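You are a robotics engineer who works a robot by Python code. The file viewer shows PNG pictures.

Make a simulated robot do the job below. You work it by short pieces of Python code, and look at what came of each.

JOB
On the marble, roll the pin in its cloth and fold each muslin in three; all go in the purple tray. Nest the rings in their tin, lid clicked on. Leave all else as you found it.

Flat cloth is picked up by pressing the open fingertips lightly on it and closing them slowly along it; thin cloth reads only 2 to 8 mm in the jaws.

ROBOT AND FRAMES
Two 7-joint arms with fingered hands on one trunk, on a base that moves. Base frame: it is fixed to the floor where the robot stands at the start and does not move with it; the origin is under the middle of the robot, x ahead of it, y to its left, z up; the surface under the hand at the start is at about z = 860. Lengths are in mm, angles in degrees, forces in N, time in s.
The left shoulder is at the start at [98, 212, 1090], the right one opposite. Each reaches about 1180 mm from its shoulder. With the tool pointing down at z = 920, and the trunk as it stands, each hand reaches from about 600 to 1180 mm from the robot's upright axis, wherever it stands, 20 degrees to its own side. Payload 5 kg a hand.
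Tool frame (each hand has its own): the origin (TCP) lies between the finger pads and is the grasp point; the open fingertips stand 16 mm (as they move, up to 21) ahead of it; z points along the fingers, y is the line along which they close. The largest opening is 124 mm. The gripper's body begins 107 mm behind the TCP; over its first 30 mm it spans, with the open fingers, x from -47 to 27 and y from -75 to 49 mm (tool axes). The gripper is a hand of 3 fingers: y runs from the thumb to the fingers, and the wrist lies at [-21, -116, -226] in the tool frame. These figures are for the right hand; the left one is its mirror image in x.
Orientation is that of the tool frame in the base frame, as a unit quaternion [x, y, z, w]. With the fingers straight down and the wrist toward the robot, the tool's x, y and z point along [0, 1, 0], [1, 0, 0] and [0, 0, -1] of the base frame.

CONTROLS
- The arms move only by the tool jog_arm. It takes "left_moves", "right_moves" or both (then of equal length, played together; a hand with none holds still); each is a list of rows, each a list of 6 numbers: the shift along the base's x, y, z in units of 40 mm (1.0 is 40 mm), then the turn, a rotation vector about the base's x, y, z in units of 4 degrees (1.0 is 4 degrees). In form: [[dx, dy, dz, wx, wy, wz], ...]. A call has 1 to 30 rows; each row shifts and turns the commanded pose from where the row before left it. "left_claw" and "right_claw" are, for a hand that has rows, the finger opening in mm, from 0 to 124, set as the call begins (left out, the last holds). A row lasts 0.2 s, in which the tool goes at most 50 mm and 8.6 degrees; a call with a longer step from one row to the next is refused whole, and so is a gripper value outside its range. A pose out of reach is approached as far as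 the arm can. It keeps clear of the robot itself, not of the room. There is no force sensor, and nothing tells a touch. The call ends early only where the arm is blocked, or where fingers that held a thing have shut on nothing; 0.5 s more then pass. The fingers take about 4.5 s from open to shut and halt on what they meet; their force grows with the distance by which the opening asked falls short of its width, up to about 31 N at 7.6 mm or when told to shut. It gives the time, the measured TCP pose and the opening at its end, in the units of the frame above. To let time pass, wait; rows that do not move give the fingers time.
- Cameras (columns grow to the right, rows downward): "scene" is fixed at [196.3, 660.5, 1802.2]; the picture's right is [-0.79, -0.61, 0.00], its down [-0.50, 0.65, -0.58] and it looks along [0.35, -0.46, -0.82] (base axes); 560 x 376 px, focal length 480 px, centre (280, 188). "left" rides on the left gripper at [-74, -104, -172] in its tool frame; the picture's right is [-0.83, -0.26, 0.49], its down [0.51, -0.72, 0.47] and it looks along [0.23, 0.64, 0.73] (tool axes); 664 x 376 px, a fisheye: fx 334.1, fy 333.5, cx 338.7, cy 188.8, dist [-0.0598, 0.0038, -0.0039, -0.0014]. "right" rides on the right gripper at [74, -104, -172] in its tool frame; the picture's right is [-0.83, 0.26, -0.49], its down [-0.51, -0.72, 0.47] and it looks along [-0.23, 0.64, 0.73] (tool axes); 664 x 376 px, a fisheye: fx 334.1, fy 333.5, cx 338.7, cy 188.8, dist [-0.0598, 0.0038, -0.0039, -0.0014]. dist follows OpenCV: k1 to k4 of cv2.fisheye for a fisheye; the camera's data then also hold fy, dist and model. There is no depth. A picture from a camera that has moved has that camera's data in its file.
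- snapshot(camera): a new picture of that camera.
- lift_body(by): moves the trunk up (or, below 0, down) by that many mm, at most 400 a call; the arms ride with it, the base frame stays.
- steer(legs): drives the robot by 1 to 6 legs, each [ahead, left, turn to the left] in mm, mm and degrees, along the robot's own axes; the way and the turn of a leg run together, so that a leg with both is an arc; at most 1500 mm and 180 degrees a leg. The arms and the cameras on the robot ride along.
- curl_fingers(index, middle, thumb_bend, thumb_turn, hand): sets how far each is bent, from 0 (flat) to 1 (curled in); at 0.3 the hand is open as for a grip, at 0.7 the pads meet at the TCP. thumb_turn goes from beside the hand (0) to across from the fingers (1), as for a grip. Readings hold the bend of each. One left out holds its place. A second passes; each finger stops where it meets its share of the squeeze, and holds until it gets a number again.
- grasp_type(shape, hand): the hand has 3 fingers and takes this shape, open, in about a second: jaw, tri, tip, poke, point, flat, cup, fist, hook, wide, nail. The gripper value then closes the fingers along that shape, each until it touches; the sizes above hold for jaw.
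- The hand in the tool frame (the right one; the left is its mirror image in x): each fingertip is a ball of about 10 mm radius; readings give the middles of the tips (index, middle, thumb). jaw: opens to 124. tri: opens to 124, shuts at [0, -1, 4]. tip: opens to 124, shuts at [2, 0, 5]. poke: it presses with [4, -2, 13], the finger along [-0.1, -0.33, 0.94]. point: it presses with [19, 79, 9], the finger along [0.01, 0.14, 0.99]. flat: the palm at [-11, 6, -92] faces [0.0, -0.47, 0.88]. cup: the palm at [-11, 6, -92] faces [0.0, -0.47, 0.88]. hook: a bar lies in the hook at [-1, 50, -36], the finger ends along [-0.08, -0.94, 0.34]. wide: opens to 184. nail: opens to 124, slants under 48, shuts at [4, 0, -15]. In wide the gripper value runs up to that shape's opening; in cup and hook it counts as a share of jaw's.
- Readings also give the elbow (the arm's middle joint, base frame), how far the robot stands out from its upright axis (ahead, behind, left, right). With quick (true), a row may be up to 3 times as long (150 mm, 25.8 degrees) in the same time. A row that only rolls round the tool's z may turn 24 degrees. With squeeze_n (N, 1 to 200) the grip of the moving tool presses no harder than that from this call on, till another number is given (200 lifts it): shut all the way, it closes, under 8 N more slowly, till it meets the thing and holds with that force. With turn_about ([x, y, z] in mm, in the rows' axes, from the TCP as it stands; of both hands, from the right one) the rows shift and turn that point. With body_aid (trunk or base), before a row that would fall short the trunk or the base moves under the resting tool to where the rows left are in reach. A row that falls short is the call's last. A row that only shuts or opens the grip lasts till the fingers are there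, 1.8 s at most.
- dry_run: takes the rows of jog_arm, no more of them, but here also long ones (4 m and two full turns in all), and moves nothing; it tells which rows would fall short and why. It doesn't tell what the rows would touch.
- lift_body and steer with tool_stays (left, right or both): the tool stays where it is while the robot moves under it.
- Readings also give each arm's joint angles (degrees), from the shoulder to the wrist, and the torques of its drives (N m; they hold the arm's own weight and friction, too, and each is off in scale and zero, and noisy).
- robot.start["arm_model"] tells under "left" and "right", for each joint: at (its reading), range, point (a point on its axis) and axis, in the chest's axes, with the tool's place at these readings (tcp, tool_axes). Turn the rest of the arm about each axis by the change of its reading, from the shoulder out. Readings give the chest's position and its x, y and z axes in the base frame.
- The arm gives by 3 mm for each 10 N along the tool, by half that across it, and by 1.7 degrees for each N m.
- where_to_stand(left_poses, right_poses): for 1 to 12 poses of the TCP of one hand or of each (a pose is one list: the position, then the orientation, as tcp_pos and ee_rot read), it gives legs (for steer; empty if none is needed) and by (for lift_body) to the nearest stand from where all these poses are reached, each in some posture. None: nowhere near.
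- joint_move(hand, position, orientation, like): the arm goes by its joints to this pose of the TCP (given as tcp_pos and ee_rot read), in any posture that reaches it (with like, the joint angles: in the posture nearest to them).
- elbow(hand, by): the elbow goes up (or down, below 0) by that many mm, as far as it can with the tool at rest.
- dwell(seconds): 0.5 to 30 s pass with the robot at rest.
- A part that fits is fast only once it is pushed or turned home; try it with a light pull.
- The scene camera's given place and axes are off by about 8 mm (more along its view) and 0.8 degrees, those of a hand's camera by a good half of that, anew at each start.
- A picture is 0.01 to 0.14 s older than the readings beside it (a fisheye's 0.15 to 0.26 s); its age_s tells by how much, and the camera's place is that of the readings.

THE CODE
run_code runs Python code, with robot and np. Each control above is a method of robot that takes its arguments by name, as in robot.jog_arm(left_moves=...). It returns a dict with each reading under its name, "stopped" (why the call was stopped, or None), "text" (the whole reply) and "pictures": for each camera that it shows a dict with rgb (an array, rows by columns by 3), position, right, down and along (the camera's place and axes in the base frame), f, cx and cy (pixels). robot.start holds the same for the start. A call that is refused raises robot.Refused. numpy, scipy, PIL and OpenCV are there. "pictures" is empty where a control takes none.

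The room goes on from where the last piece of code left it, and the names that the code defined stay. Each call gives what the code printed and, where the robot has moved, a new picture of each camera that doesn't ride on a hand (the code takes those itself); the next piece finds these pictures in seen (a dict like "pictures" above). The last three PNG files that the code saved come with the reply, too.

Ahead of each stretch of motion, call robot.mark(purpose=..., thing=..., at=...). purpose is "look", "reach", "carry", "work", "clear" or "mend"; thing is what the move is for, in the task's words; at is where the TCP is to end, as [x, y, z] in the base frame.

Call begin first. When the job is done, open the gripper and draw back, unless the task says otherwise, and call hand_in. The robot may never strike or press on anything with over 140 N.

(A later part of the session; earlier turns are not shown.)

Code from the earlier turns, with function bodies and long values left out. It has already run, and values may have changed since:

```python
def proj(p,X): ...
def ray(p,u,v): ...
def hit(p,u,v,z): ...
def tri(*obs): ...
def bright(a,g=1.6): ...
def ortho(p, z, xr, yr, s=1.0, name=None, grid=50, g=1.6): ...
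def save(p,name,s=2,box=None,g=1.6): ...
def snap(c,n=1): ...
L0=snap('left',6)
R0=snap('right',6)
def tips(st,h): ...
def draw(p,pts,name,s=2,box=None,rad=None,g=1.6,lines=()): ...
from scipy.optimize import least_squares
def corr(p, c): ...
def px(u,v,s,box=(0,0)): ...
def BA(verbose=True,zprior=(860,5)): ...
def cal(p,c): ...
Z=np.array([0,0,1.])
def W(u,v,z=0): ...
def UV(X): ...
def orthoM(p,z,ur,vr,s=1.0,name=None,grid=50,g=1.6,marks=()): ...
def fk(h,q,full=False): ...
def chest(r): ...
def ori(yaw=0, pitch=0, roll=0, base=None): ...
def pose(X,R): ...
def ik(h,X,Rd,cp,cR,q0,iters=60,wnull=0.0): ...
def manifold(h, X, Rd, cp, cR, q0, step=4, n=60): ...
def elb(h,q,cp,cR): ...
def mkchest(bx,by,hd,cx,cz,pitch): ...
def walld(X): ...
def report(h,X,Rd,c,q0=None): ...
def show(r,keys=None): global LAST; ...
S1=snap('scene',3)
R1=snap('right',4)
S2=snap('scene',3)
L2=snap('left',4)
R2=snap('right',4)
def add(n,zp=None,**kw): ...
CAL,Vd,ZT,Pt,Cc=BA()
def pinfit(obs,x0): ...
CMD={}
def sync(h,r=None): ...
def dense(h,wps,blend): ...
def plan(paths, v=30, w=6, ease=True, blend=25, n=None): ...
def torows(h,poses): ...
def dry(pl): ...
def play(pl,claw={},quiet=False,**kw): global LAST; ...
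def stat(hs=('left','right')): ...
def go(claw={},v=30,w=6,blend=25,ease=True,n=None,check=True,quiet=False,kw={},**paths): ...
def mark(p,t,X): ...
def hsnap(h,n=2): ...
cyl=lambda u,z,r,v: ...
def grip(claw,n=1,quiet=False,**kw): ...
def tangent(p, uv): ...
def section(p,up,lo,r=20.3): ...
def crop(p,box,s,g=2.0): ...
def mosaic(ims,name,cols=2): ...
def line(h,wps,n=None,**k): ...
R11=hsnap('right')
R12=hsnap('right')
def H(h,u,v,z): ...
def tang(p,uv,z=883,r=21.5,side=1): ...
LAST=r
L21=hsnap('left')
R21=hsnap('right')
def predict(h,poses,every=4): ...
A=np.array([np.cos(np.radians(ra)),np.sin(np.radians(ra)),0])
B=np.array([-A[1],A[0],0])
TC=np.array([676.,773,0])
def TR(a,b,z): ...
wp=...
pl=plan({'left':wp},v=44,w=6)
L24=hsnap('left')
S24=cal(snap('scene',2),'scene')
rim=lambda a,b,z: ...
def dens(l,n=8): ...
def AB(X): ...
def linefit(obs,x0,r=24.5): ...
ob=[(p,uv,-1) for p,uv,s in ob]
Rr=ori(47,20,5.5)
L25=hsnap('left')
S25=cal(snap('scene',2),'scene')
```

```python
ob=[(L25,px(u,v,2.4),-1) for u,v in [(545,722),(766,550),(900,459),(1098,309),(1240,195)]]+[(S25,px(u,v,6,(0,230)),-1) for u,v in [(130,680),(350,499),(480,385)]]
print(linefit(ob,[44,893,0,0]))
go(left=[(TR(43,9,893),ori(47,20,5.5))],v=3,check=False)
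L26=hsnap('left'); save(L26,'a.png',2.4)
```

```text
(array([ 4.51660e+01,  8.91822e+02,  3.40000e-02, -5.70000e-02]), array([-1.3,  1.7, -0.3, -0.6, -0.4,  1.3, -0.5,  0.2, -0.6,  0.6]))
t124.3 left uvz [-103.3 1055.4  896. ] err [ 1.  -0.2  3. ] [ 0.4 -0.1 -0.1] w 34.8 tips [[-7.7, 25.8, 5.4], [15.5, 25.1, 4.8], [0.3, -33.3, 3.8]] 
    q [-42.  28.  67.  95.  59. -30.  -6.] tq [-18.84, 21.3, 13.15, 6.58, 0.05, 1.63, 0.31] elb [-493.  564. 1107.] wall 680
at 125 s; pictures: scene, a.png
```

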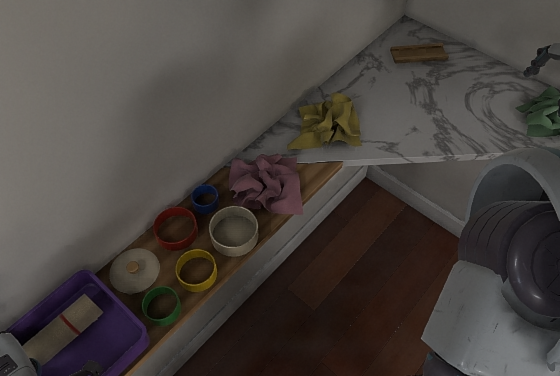

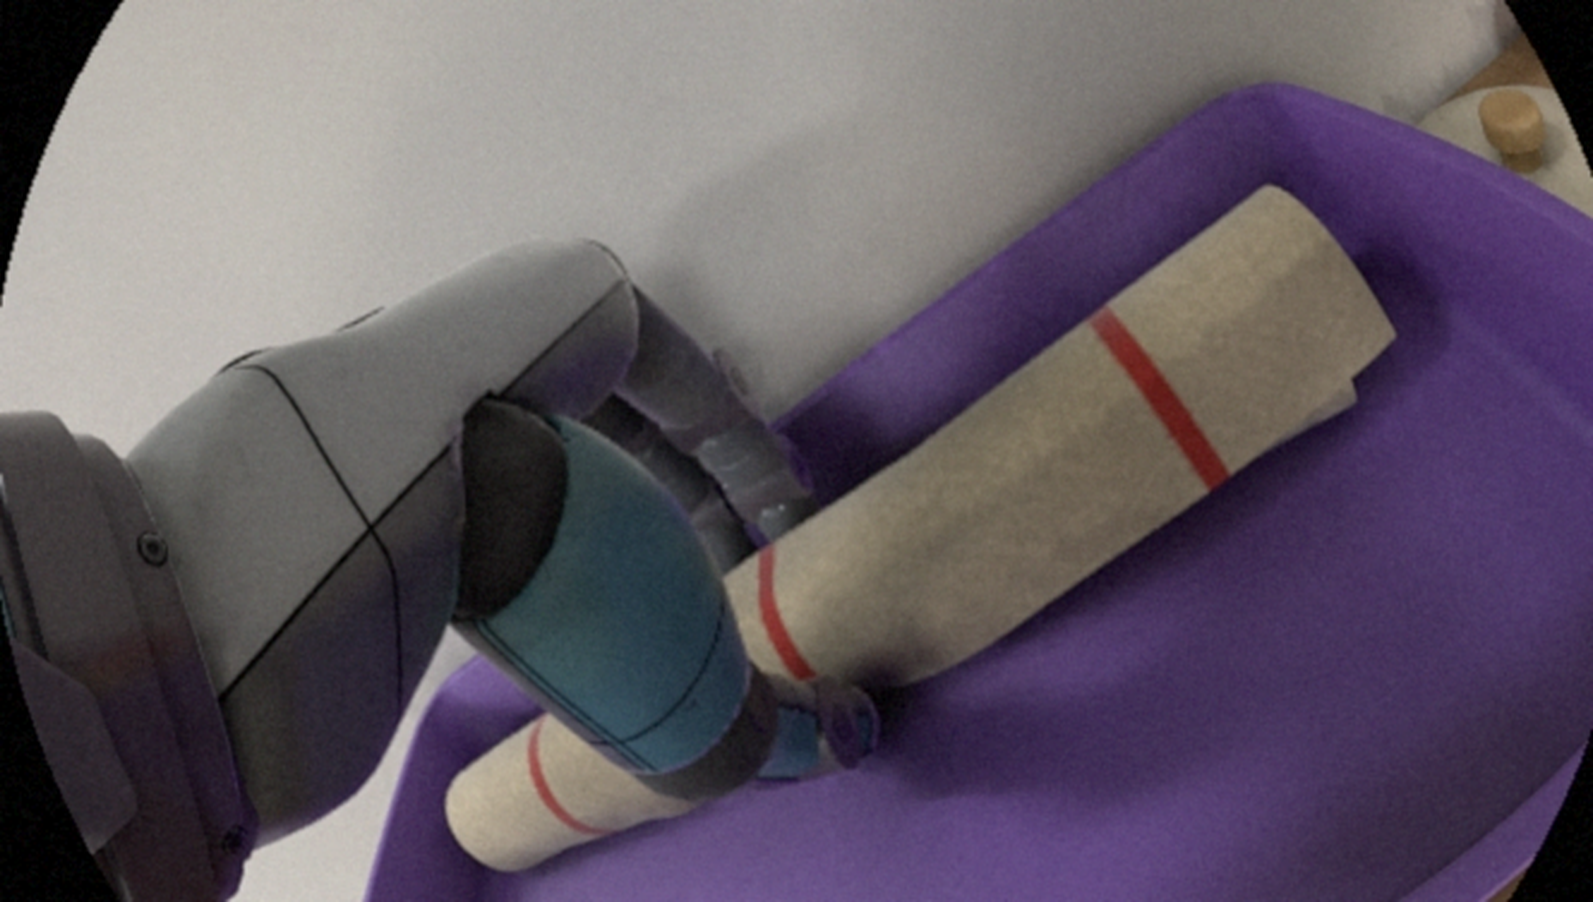

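```python
go(left=[(TR(43,9,893.5),ori(47,18,9))],v=3,w=1.5,check=False)
mark('clear','pin in its cloth',TR(10,9,985))
grip({'left':52},n=4)
go(left=[(TR(43,9,915),ori(47,18,8)),(TR(30,5,950),ori(47,15,4)),(TR(-10,-20,990),ori(45,10))],v=[10,20,25],check=False)
L27=hsnap('left'); S27=cal(snap('scene',2),'scene')
save(L27,'a.png',2.4); save(S27,'b.png',6,(0,230,200,376))
```

```text
t128.9 left uvz [-103.8 1054.8  894.8] err [ 0.5 -0.8  1.3] [-0.2  0.   0.1] w 34.8 tips [[-7.7, 25.8, 5.4], [15.5, 25.1, 4.8], [0.3, -33.3, 3.8]] 
    q [-41.  28.  67.  96.  53. -34.  -3.] tq [-19.17, 21.89, 15.42, 7.88, 0.09, 2.2, 0.15] elb [-488.  566. 1104.] wall 675
t130.5 left uvz [-104.  1054.9  895.6] err [ 0.3 -0.7  2.1] [-0.  -0.1  0.1] w 53.4 tips [[-7.9, 36.0, 4.9], [16.5, 35.8, 5.3], [0.0, -38.4, 2.7]] 
    q [-41.  28.  67.  96.  53. -34.  -3.] tq [-17.34, 22.65, 13.38, 8.08, 0.01, 1.86, 0.5] elb [-488.  566. 1103.] wall 675
t132.7 left uvz [-120.2  997.3  990.8] err [ 1.1 -0.3  0.8] [ 0.4  0.1 -0. ] w 53.1 tips [[-7.9, 36.0, 4.9], [16.5, 35.8, 5.3], [-0.4, -37.7, 3.7]] 
    q [-48.  27.  78. 105.  68. -50.  -2.] tq [-20.94, 18.9, 14.83, 5.95, 0.07, 1.61, 0.1] elb [-521.  560. 1148.] wall 703
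at 133 s; pictures: scene, a.png, b.png
```

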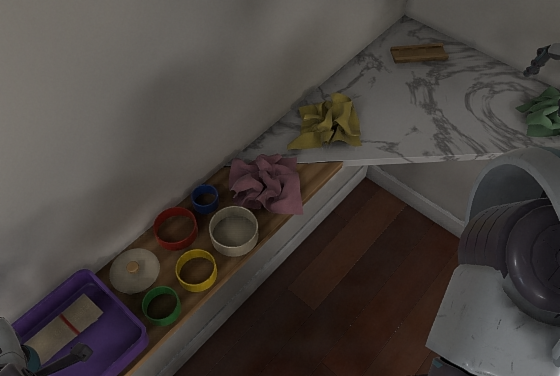

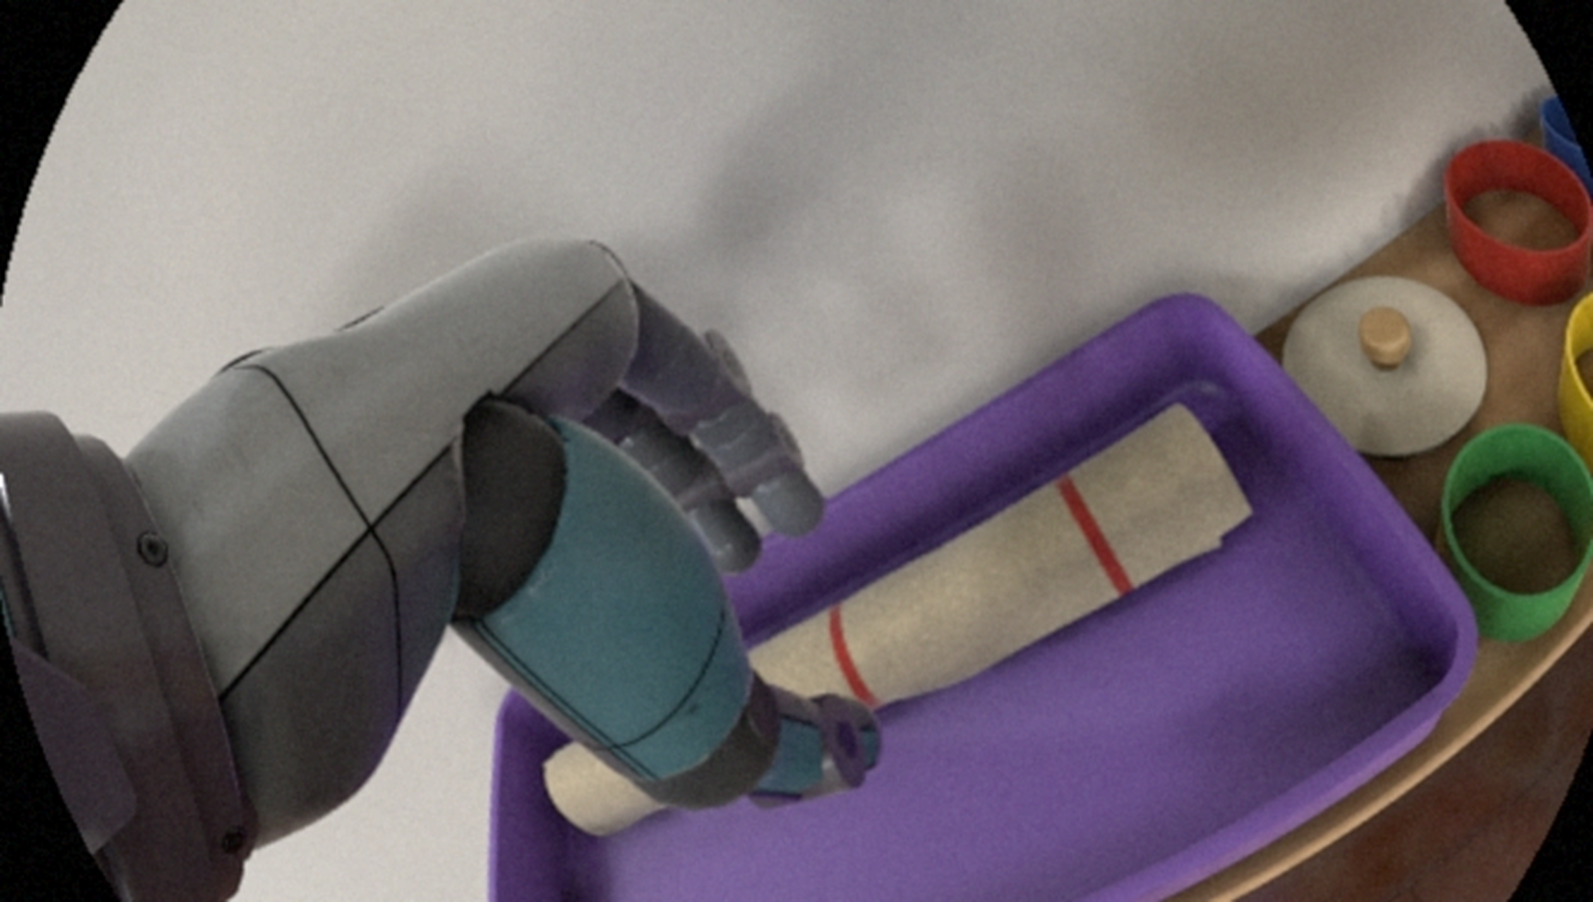

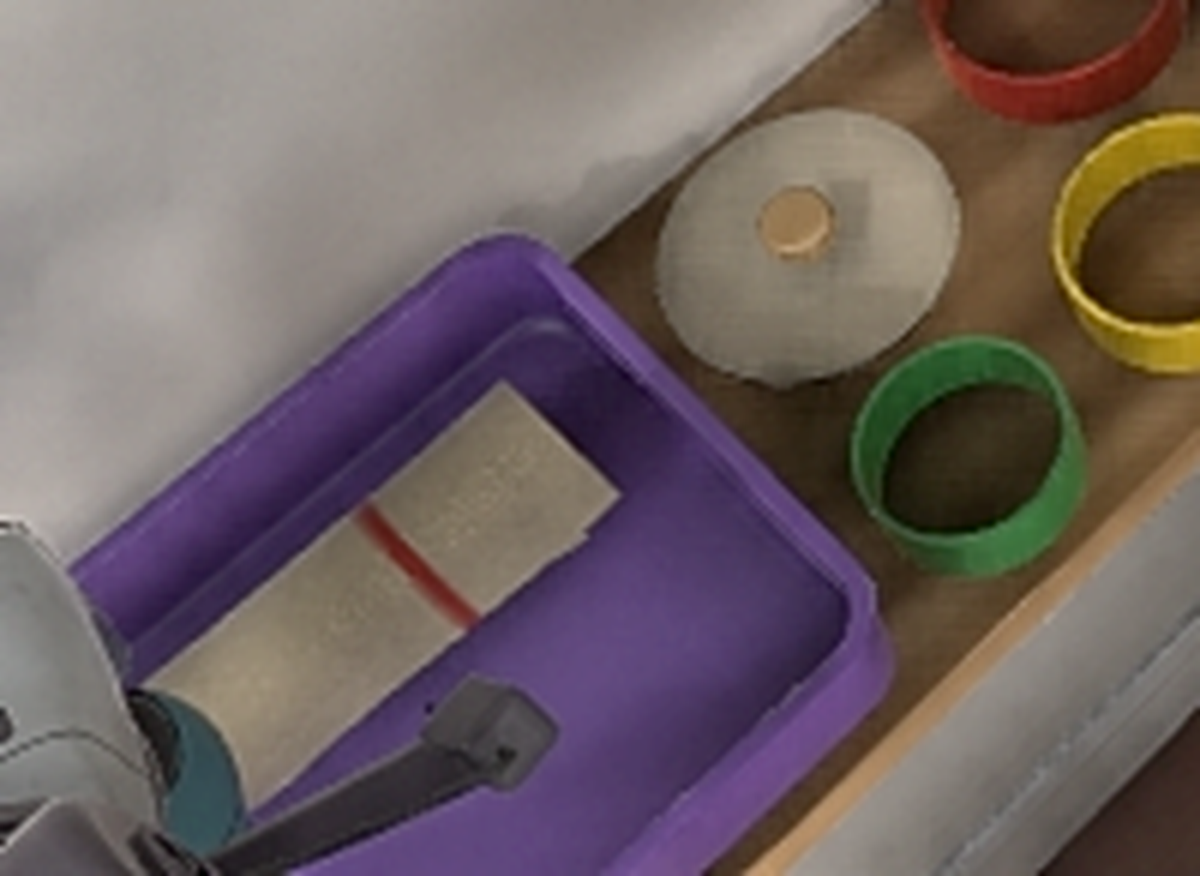

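```python
L2c=corr(L2,CAL['left']+Vd['L2'])
mosaic([crop(R0,(150,170,350,370),4.2),crop(L2,(380,30,580,230),4.2),crop(L21,(330,260,560,376),3.6),crop(R2,(0,30,130,160),6.4)],'a.png',2)
mosaic([crop(R1,(120,90,290,265),4.8),crop(L2,(310,200,530,376),3.8),crop(L0,(490,25,630,160),6),crop(S2 if 0 else S1,(220,140,315,225),8.8)],'b.png',2)
mosaic([crop(R21,(245,235,440,376),4.2),crop(R12,(440,235,570,376),5.8),crop(R11,(430,240,570,376),5.8),crop(S27,(505,75,560,145),11)],'c.png',2)
```

```text
at 133 s; pictures: a.png, b.png, c.png
```

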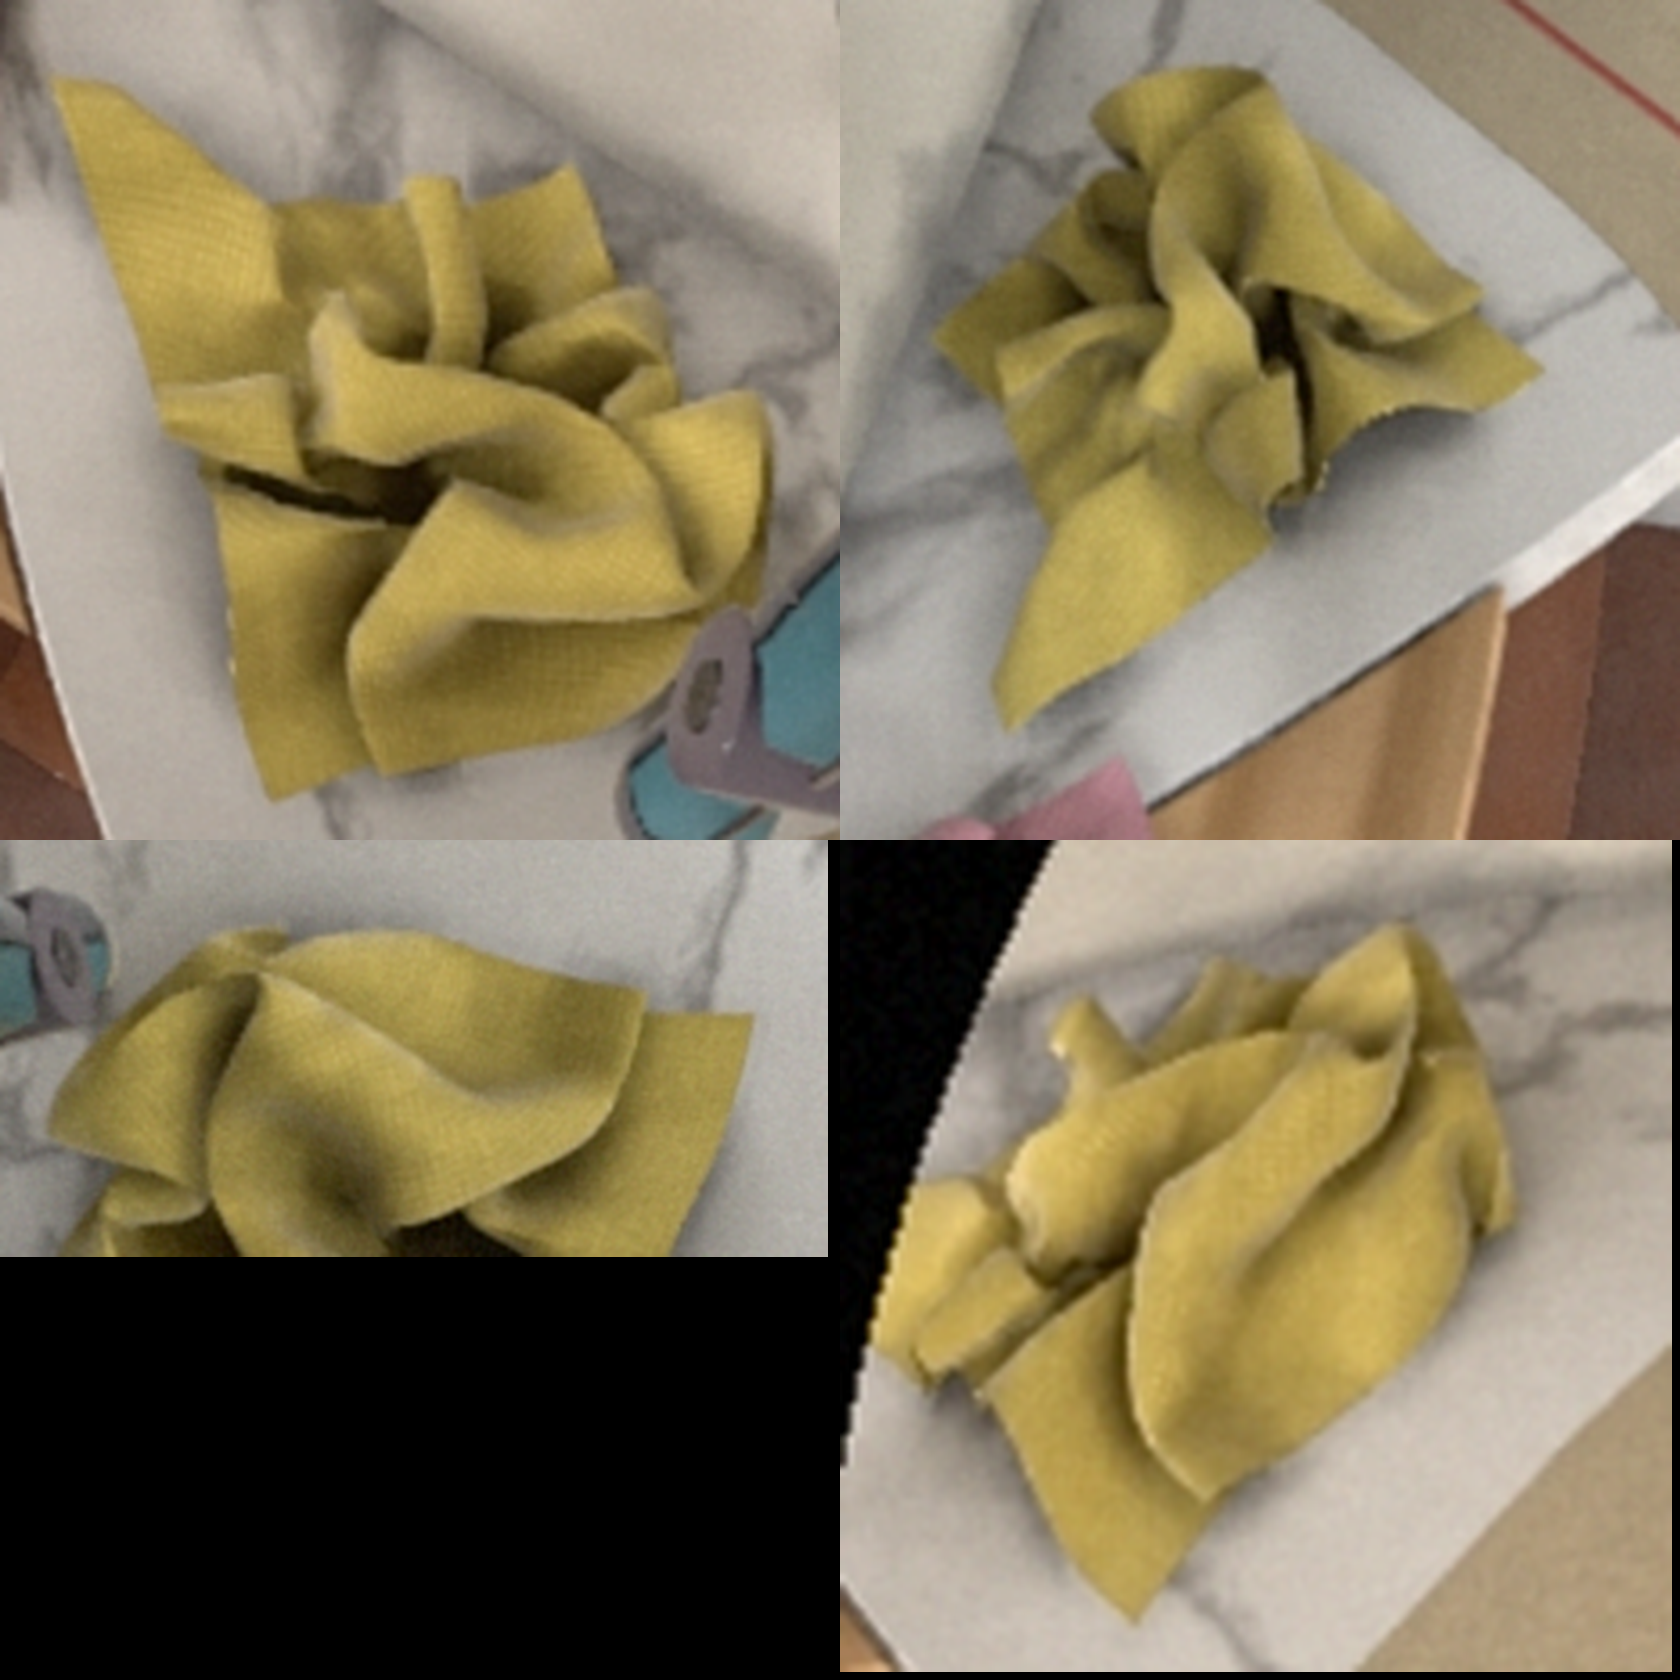

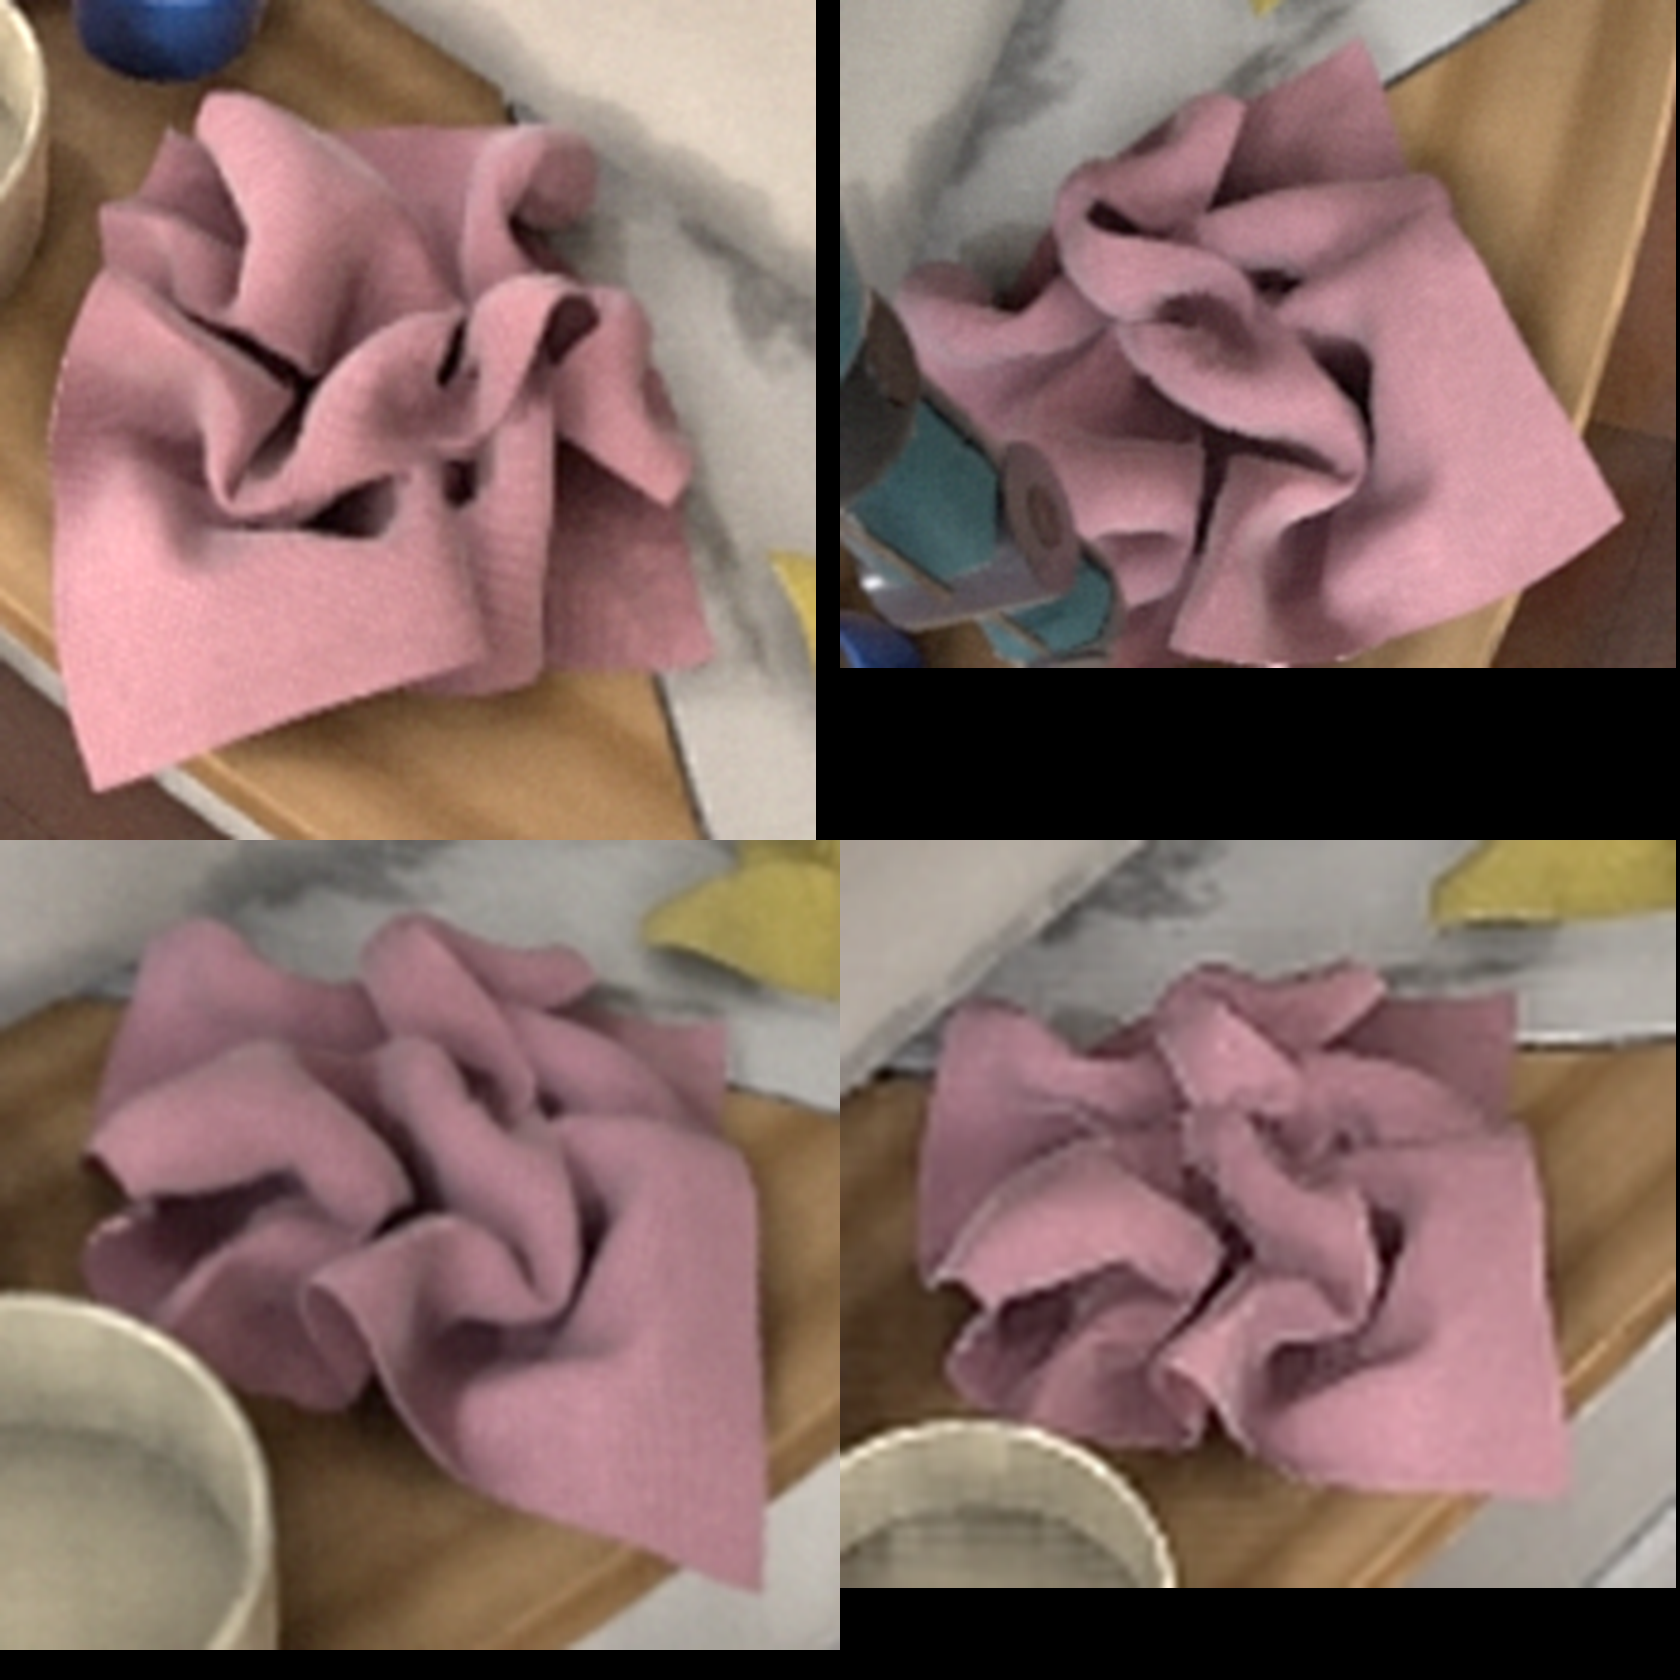

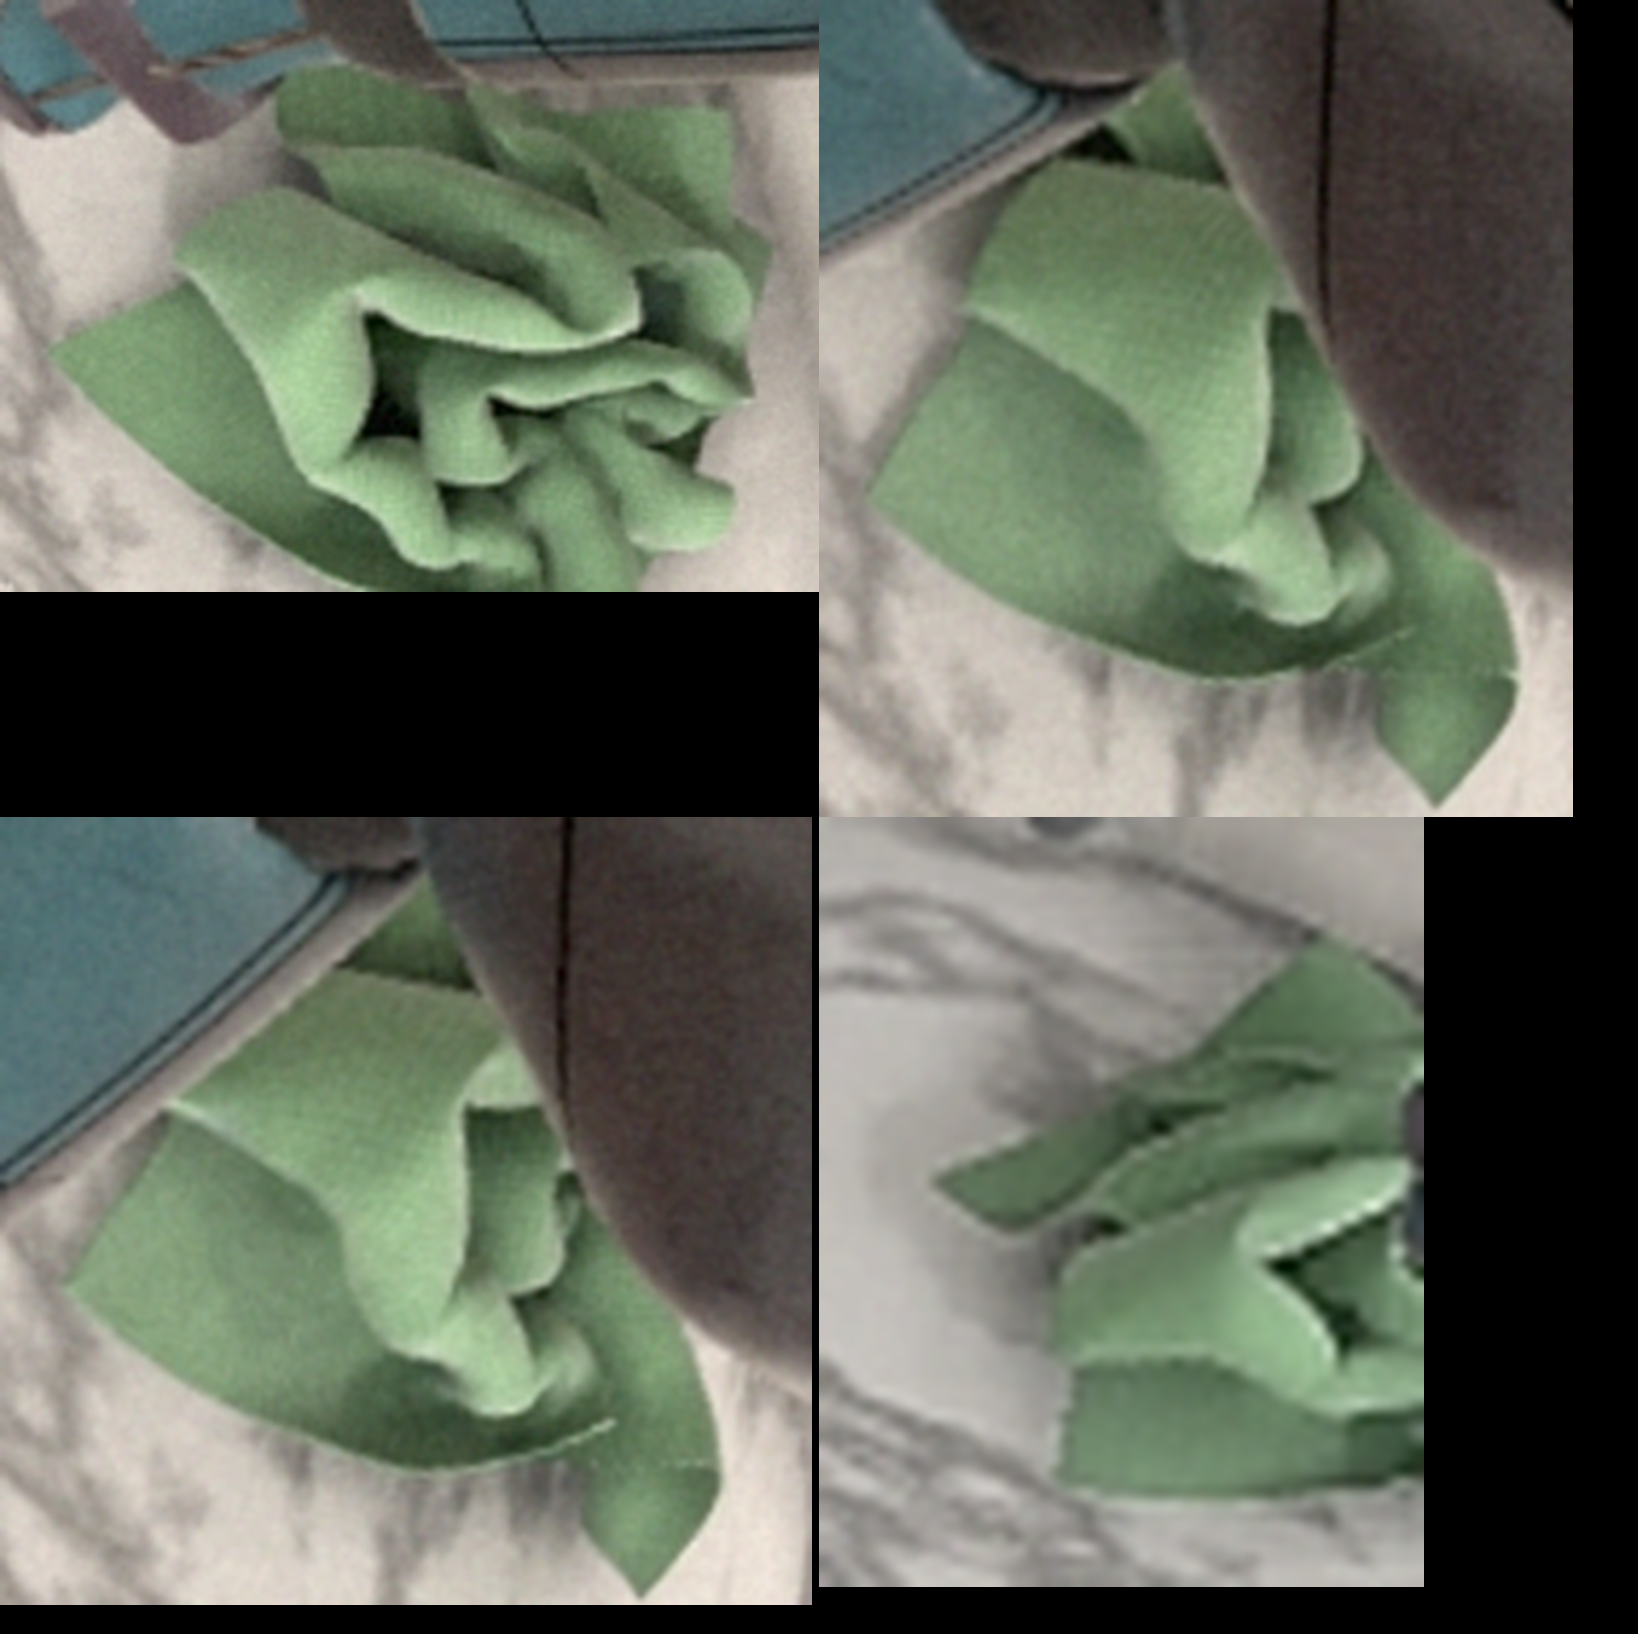

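```python
wl=[(np.array([610,450,1010.]),ori(25,5)),(np.array([615,150,1000.]),ori(-15,0)),(W(404,483,935),ori(-30))]
wr=[(W(430,40,985),ori(15)),(W(412,230,965),ori(25)),(W(400,335,925),ori(30))]
pl=plan({'left':wl,'right':wr},v=38,w=6); print(len(pl['left']),dry(pl)); predict('left',pl['left']); predict('right',pl['right'])
```

```text
21 every row is in reach
left fingertips at the last pose, as now bent (base frame): [[629.0, -18.0, 930.0], [653.0, -14.0, 930.0], [622.0, 55.0, 931.0]]
right fingertips at the last pose, as now bent (base frame): [[584.0, -91.0, 920.0], [581.0, -115.0, 921.0], [449.0, -54.0, 923.0]]
0 tcp [661. 735. 991.] e 0.0 q [-48.  27.  78. 107.  68. -51.  -1.] elb [  71.  762. 1149.] wall 704
4 tcp [ 635.  587. 1001.] e 0.0 q [-48.  28.  73. 122.  62. -56.   7.] elb [  79.  763. 1149.] wall 696
8 tcp [ 611.  438. 1009.] e 0.0 q [-46.  35.  66. 133.  57. -61.  16.] elb [ 141.  764. 1147.] wall 635
12 tcp [ 613.  287. 1005.] e 0.0 q [-41.  52.  53. 132.  60. -60.  15.] elb [ 282.  746. 1174.] wall 493
16 tcp [617. 137. 992.] e 0.0 q [-33.  78.  35. 125.  67. -49.  15.] elb [ 450.  670. 1268.] wall 321
20 tcp [629.  19. 935.] e 0.0 q [-42. 111.  24. 113.  72. -18.  21.] elb [ 567.  491. 1420.] wall 193
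0 tcp [ 210. -402.  990.] e 0.0 q [ 83.  61. -82. 122.  45. -64.  58.] elb [-333. -403. 1253.] wall 170
4 tcp [ 265. -346.  987.] e 0.0 q [ 83.  53. -83. 122.  42. -69.  62.] elb [-268. -414. 1234.] wall 163
8 tcp [ 321. -289.  984.] e 0.0 q [ 83.  44. -83. 121.  40. -73.  65.] elb [-196. -415. 1216.] wall 166
12 tcp [ 386. -219.  974.] e 0.0 q [ 83.  34. -85. 117.  38. -75.  66.] elb [-112. -402. 1197.] wall 185
16 tcp [ 453. -147.  960.] e 0.0 q [ 83.  23. -87. 111.  37. -75.  65.] elb [ -28. -372. 1181.] wall 219
20 tcp [516. -76. 925.] e 0.0 q [ 81.  12. -89. 102.  34. -73.  64.] elb [  44. -325. 1159.] wall 270
at 135 s; pictures: scene
```

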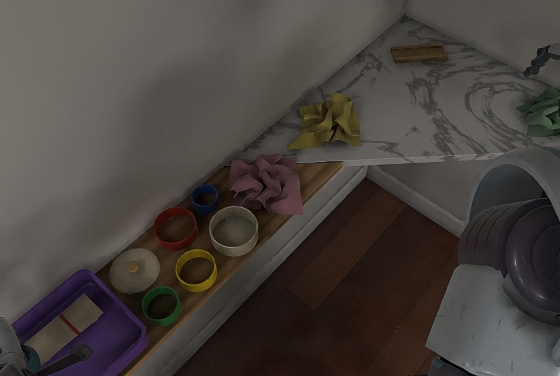

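```python
wl=[(np.array([640,450,990.]),ori(45,0)),(np.array([630,200,975.]),ori(25,0)),(W(404,483,935),ori(-30))]
pl=plan({'left':wl},v=38,w=6); predict('left',pl['left'])
c=chest(LAST)
for q in manifold('left',*CMD['left'],*c,LAST['left_joint angles'],step=12): print(q.round(),elb('left',q,*c).round())
print()
for q in manifold('left',W(404,483,935),ori(-30),*c,[30,40,-10,110,40,-85,0],step=12): print(q.round(),elb('left',q,*c).round())
```

```text
0 tcp [663. 735. 990.] e 0.0 q [-48.  27.  77. 107.  66. -51.   1.] elb [  73.  762. 1148.] wall 702
4 tcp [651. 585. 990.] e 0.0 q [-45.  31.  70. 122.  51. -62.  23.] elb [ 107.  759. 1137.] wall 668
8 tcp [640. 435. 989.] e 0.0 q [-39.  40.  59. 131.  42. -75.  41.] elb [ 196.  748. 1128.] wall 579
12 tcp [633. 284. 980.] e 0.0 q [-31.  54.  42. 134.  38. -75.  49.] elb [ 311.  719. 1142.] wall 462
16 tcp [630. 166. 967.] e 0.0 q [-20.  69.  23. 130.  41. -65.  50.] elb [ 420.  673. 1198.] wall 350
20 tcp [630.  88. 950.] e 0.0 q [  8.  82. -12. 122.  53. -47.  35.] elb [ 494.  620. 1269.] wall 273
24 tcp [629.  19. 935.] e 0.0 q [ 28.  68. -23. 113.  68. -54.  -1.] elb [ 502.  562. 1169.] wall 262
[-64.  31.  74. 105.  74. -36.   5.] [  75.  796. 1254.]
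[-56.  29.  76. 105.  71. -43.   1.] [  70.  782. 1201.]
[-48.  27.  78. 105.  68. -50.  -2.] [  73.  762. 1149.]
[-40.  26.  81. 105.  65. -58.  -6.] [  82.  737. 1100.]
[-32.  25.  83. 105.  62. -64. -10.] [  99.  708. 1055.]
[-24.  24.  86. 105.  58. -71. -14.] [ 121.  676. 1016.]
[-17.  24.  89. 105.  54. -77. -19.] [149. 641. 984.]
[ -9.  24.  92. 105.  49. -83. -23.] [181. 605. 959.]
[ -1.  24.  95. 105.  45. -89. -28.] [217. 569. 942.]
[  6.  25.  97. 105.  39. -93. -34.] [256. 533. 933.]
[ 13.  26. 100. 105.  34. -98. -40.] [295. 499. 932.]
[  21.   27.  102.  105.   28. -101.  -46.] [334. 467. 939.]
[  28.   29.  104.  105.   22. -104.  -52.] [373. 439. 952.]
[  35.   31.  106.  105.   15. -106.  -59.] [410. 414. 971.]
[  41.   32.  108.  105.    9. -108.  -65.] [445. 392. 996.]
[  48.   34.  109.  105.    2. -108.  -72.] [ 477.  375. 1026.]
[  55.   36.  110.  105.   -5. -108.  -79.] [ 506.  361. 1060.]
[  62.   38.  111.  105.  -11. -107.  -86.] [ 532.  352. 1097.]
[  69.   41.  112.  105.  -18. -106.  -92.] [ 555.  346. 1138.]
[  77.   43.  112.  105.  -24. -103.  -99.] [ 573.  345. 1182.]
[  85.   45.  111.  105.  -30. -100. -104.] [ 587.  348. 1227.]
[  93.   47.  111.  105.  -35.  -97. -110.] [ 596.  356. 1273.]
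[ 101.   49.  110.  105.  -40.  -93. -115.] [ 600.  368. 1318.]
[ 110.   51.  108.  105.  -44.  -89. -120.] [ 599.  383. 1361.]
[ 119.   53.  106.  105.  -49.  -84. -124.] [ 593.  402. 1402.]
[ 128.   54.  103.  105.  -52.  -80. -128.] [ 583.  423. 1439.]
[ 138.   55.  100.  105.  -56.  -75. -132.] [ 570.  446. 1473.]
[ 147.   56.   97.  105.  -59.  -70. -135.] [ 553.  470. 1502.]
[ 156.   57.   93.  105.  -61.  -65. -138.] [ 533.  496. 1528.]
[ 166.   57.   90.  105.  -64.  -60. -141.] [ 510.  522. 1550.]

[  41.   -8.   42.  113.   12. -114.  -63.] [247. 118. 933.]
[  38.   -4.   37.  113.   18. -112.  -56.] [258. 160. 917.]
[  34.    1.   32.  113.   24. -110.  -50.] [270. 204. 906.]
[  31.    7.   28.  113.   30. -107.  -44.] [286. 251. 901.]
[  28.   12.   24.  113.   36. -103.  -38.] [305. 298. 903.]
[ 26.  19.  19. 113.  41. -99. -32.] [326. 345. 912.]
[ 24.  25.  15. 113.  46. -94. -27.] [349. 391. 928.]
[ 22.  32.  11. 113.  51. -88. -22.] [373. 434. 951.]
[ 21.  39.   6. 113.  55. -82. -17.] [399. 472. 982.]
[ 20.  46.   1. 113.  58. -76. -13.] [ 425.  505. 1018.]
[ 20.  53.  -4. 113.  62. -69.  -9.] [ 450.  530. 1059.]
[ 22.  59. -10. 113.  64. -63.  -5.] [ 472.  548. 1102.]
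[ 25.  65. -17. 113.  67. -57.  -2.] [ 491.  558. 1144.]
[ 29.  70. -25. 113.  68. -52.   0.] [ 506.  563. 1179.]
[ 35.  73. -34. 113.  69. -48.   2.] [ 517.  563. 1208.]
[ 42.  75. -42. 113.  70. -45.   4.] [ 524.  562. 1230.]
[ 49.  77. -51. 113.  71. -43.   5.] [ 530.  560. 1248.]
[ 57.  78. -60. 113.  71. -41.   6.] [ 535.  558. 1263.]
[ 65.  79. -69. 113.  72. -39.   7.] [ 538.  556. 1276.]
[ 73.  79. -78. 113.  72. -38.   8.] [ 542.  553. 1287.]
[ 81.  80. -87. 113.  72. -36.   8.] [ 545.  550. 1298.]
[ 88.  79. -96. 113.  73. -35.   9.] [ 547.  547. 1308.]
[  96.   79. -105.  113.   73.  -33.   10.] [ 550.  543. 1319.]
[ 104.   79. -113.  113.   73.  -31.   11.] [ 553.  539. 1331.]
[ 112.   78. -122.  113.   73.  -30.   12.] [ 555.  534. 1343.]
[ 119.   77. -131.  113.   74.  -28.   13.] [ 558.  528. 1358.]
[ 127.   75. -140.  113.   74.  -25.   15.] [ 561.  519. 1376.]
at 135 s; pictures: none, as the robot has not moved
```

```python
mark('reach','yellow muslin',W(414,480,879))
wr=[(W(435,40,985),ori(15)),(W(420,190,970),ori(22)),(W(400,335,925),ori(30))]
go(left=wl,right=wr,v=38,w=6,claw={'left':26,'right':26})
L28=hsnap('left',3); R28=hsnap('right',3)
draw(L28,tips(LAST,'left'),'a.png',2.4,rad=10); draw(R28,tips(LAST,'right'),'b.png',2.4,rad=10)
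```

```text
t141.1 left uvz [405.6 482.9 935.1] err [ 1.6 -0.1  0.1] [ 0.2 -0.1 -0.1] w 25.5 tips [[-8.0, 21.8, 5.2], [16.0, 23.6, 5.1], [-0.5, -23.8, 4.0]] 
    q [ 27.  67. -21. 113.  67. -55.  -1.] tq [19.48, 32.1, 15.49, 5.62, 0.02, 1.58, 0.25] elb [ -87.  745. 1160.] wall 265
t141.1 right uvz [401.4 335.6 924.6] err [ 1.4  0.6 -0.4] [-0.1  0.   0.1] w 26.1 tips [[6.9, 21.8, 5.4], [-15.9, 23.5, 4.4], [0.1, -23.2, 2.6]] 
    q [ 82.  12. -89. 102.  34. -72.  64.] tq [33.51, -3.46, 19.73, 6.71, -1.23, 0.76, -0.14] elb [ 273. -181. 1161.] wall 271
at 141 s; pictures: scene, a.png, b.png
```

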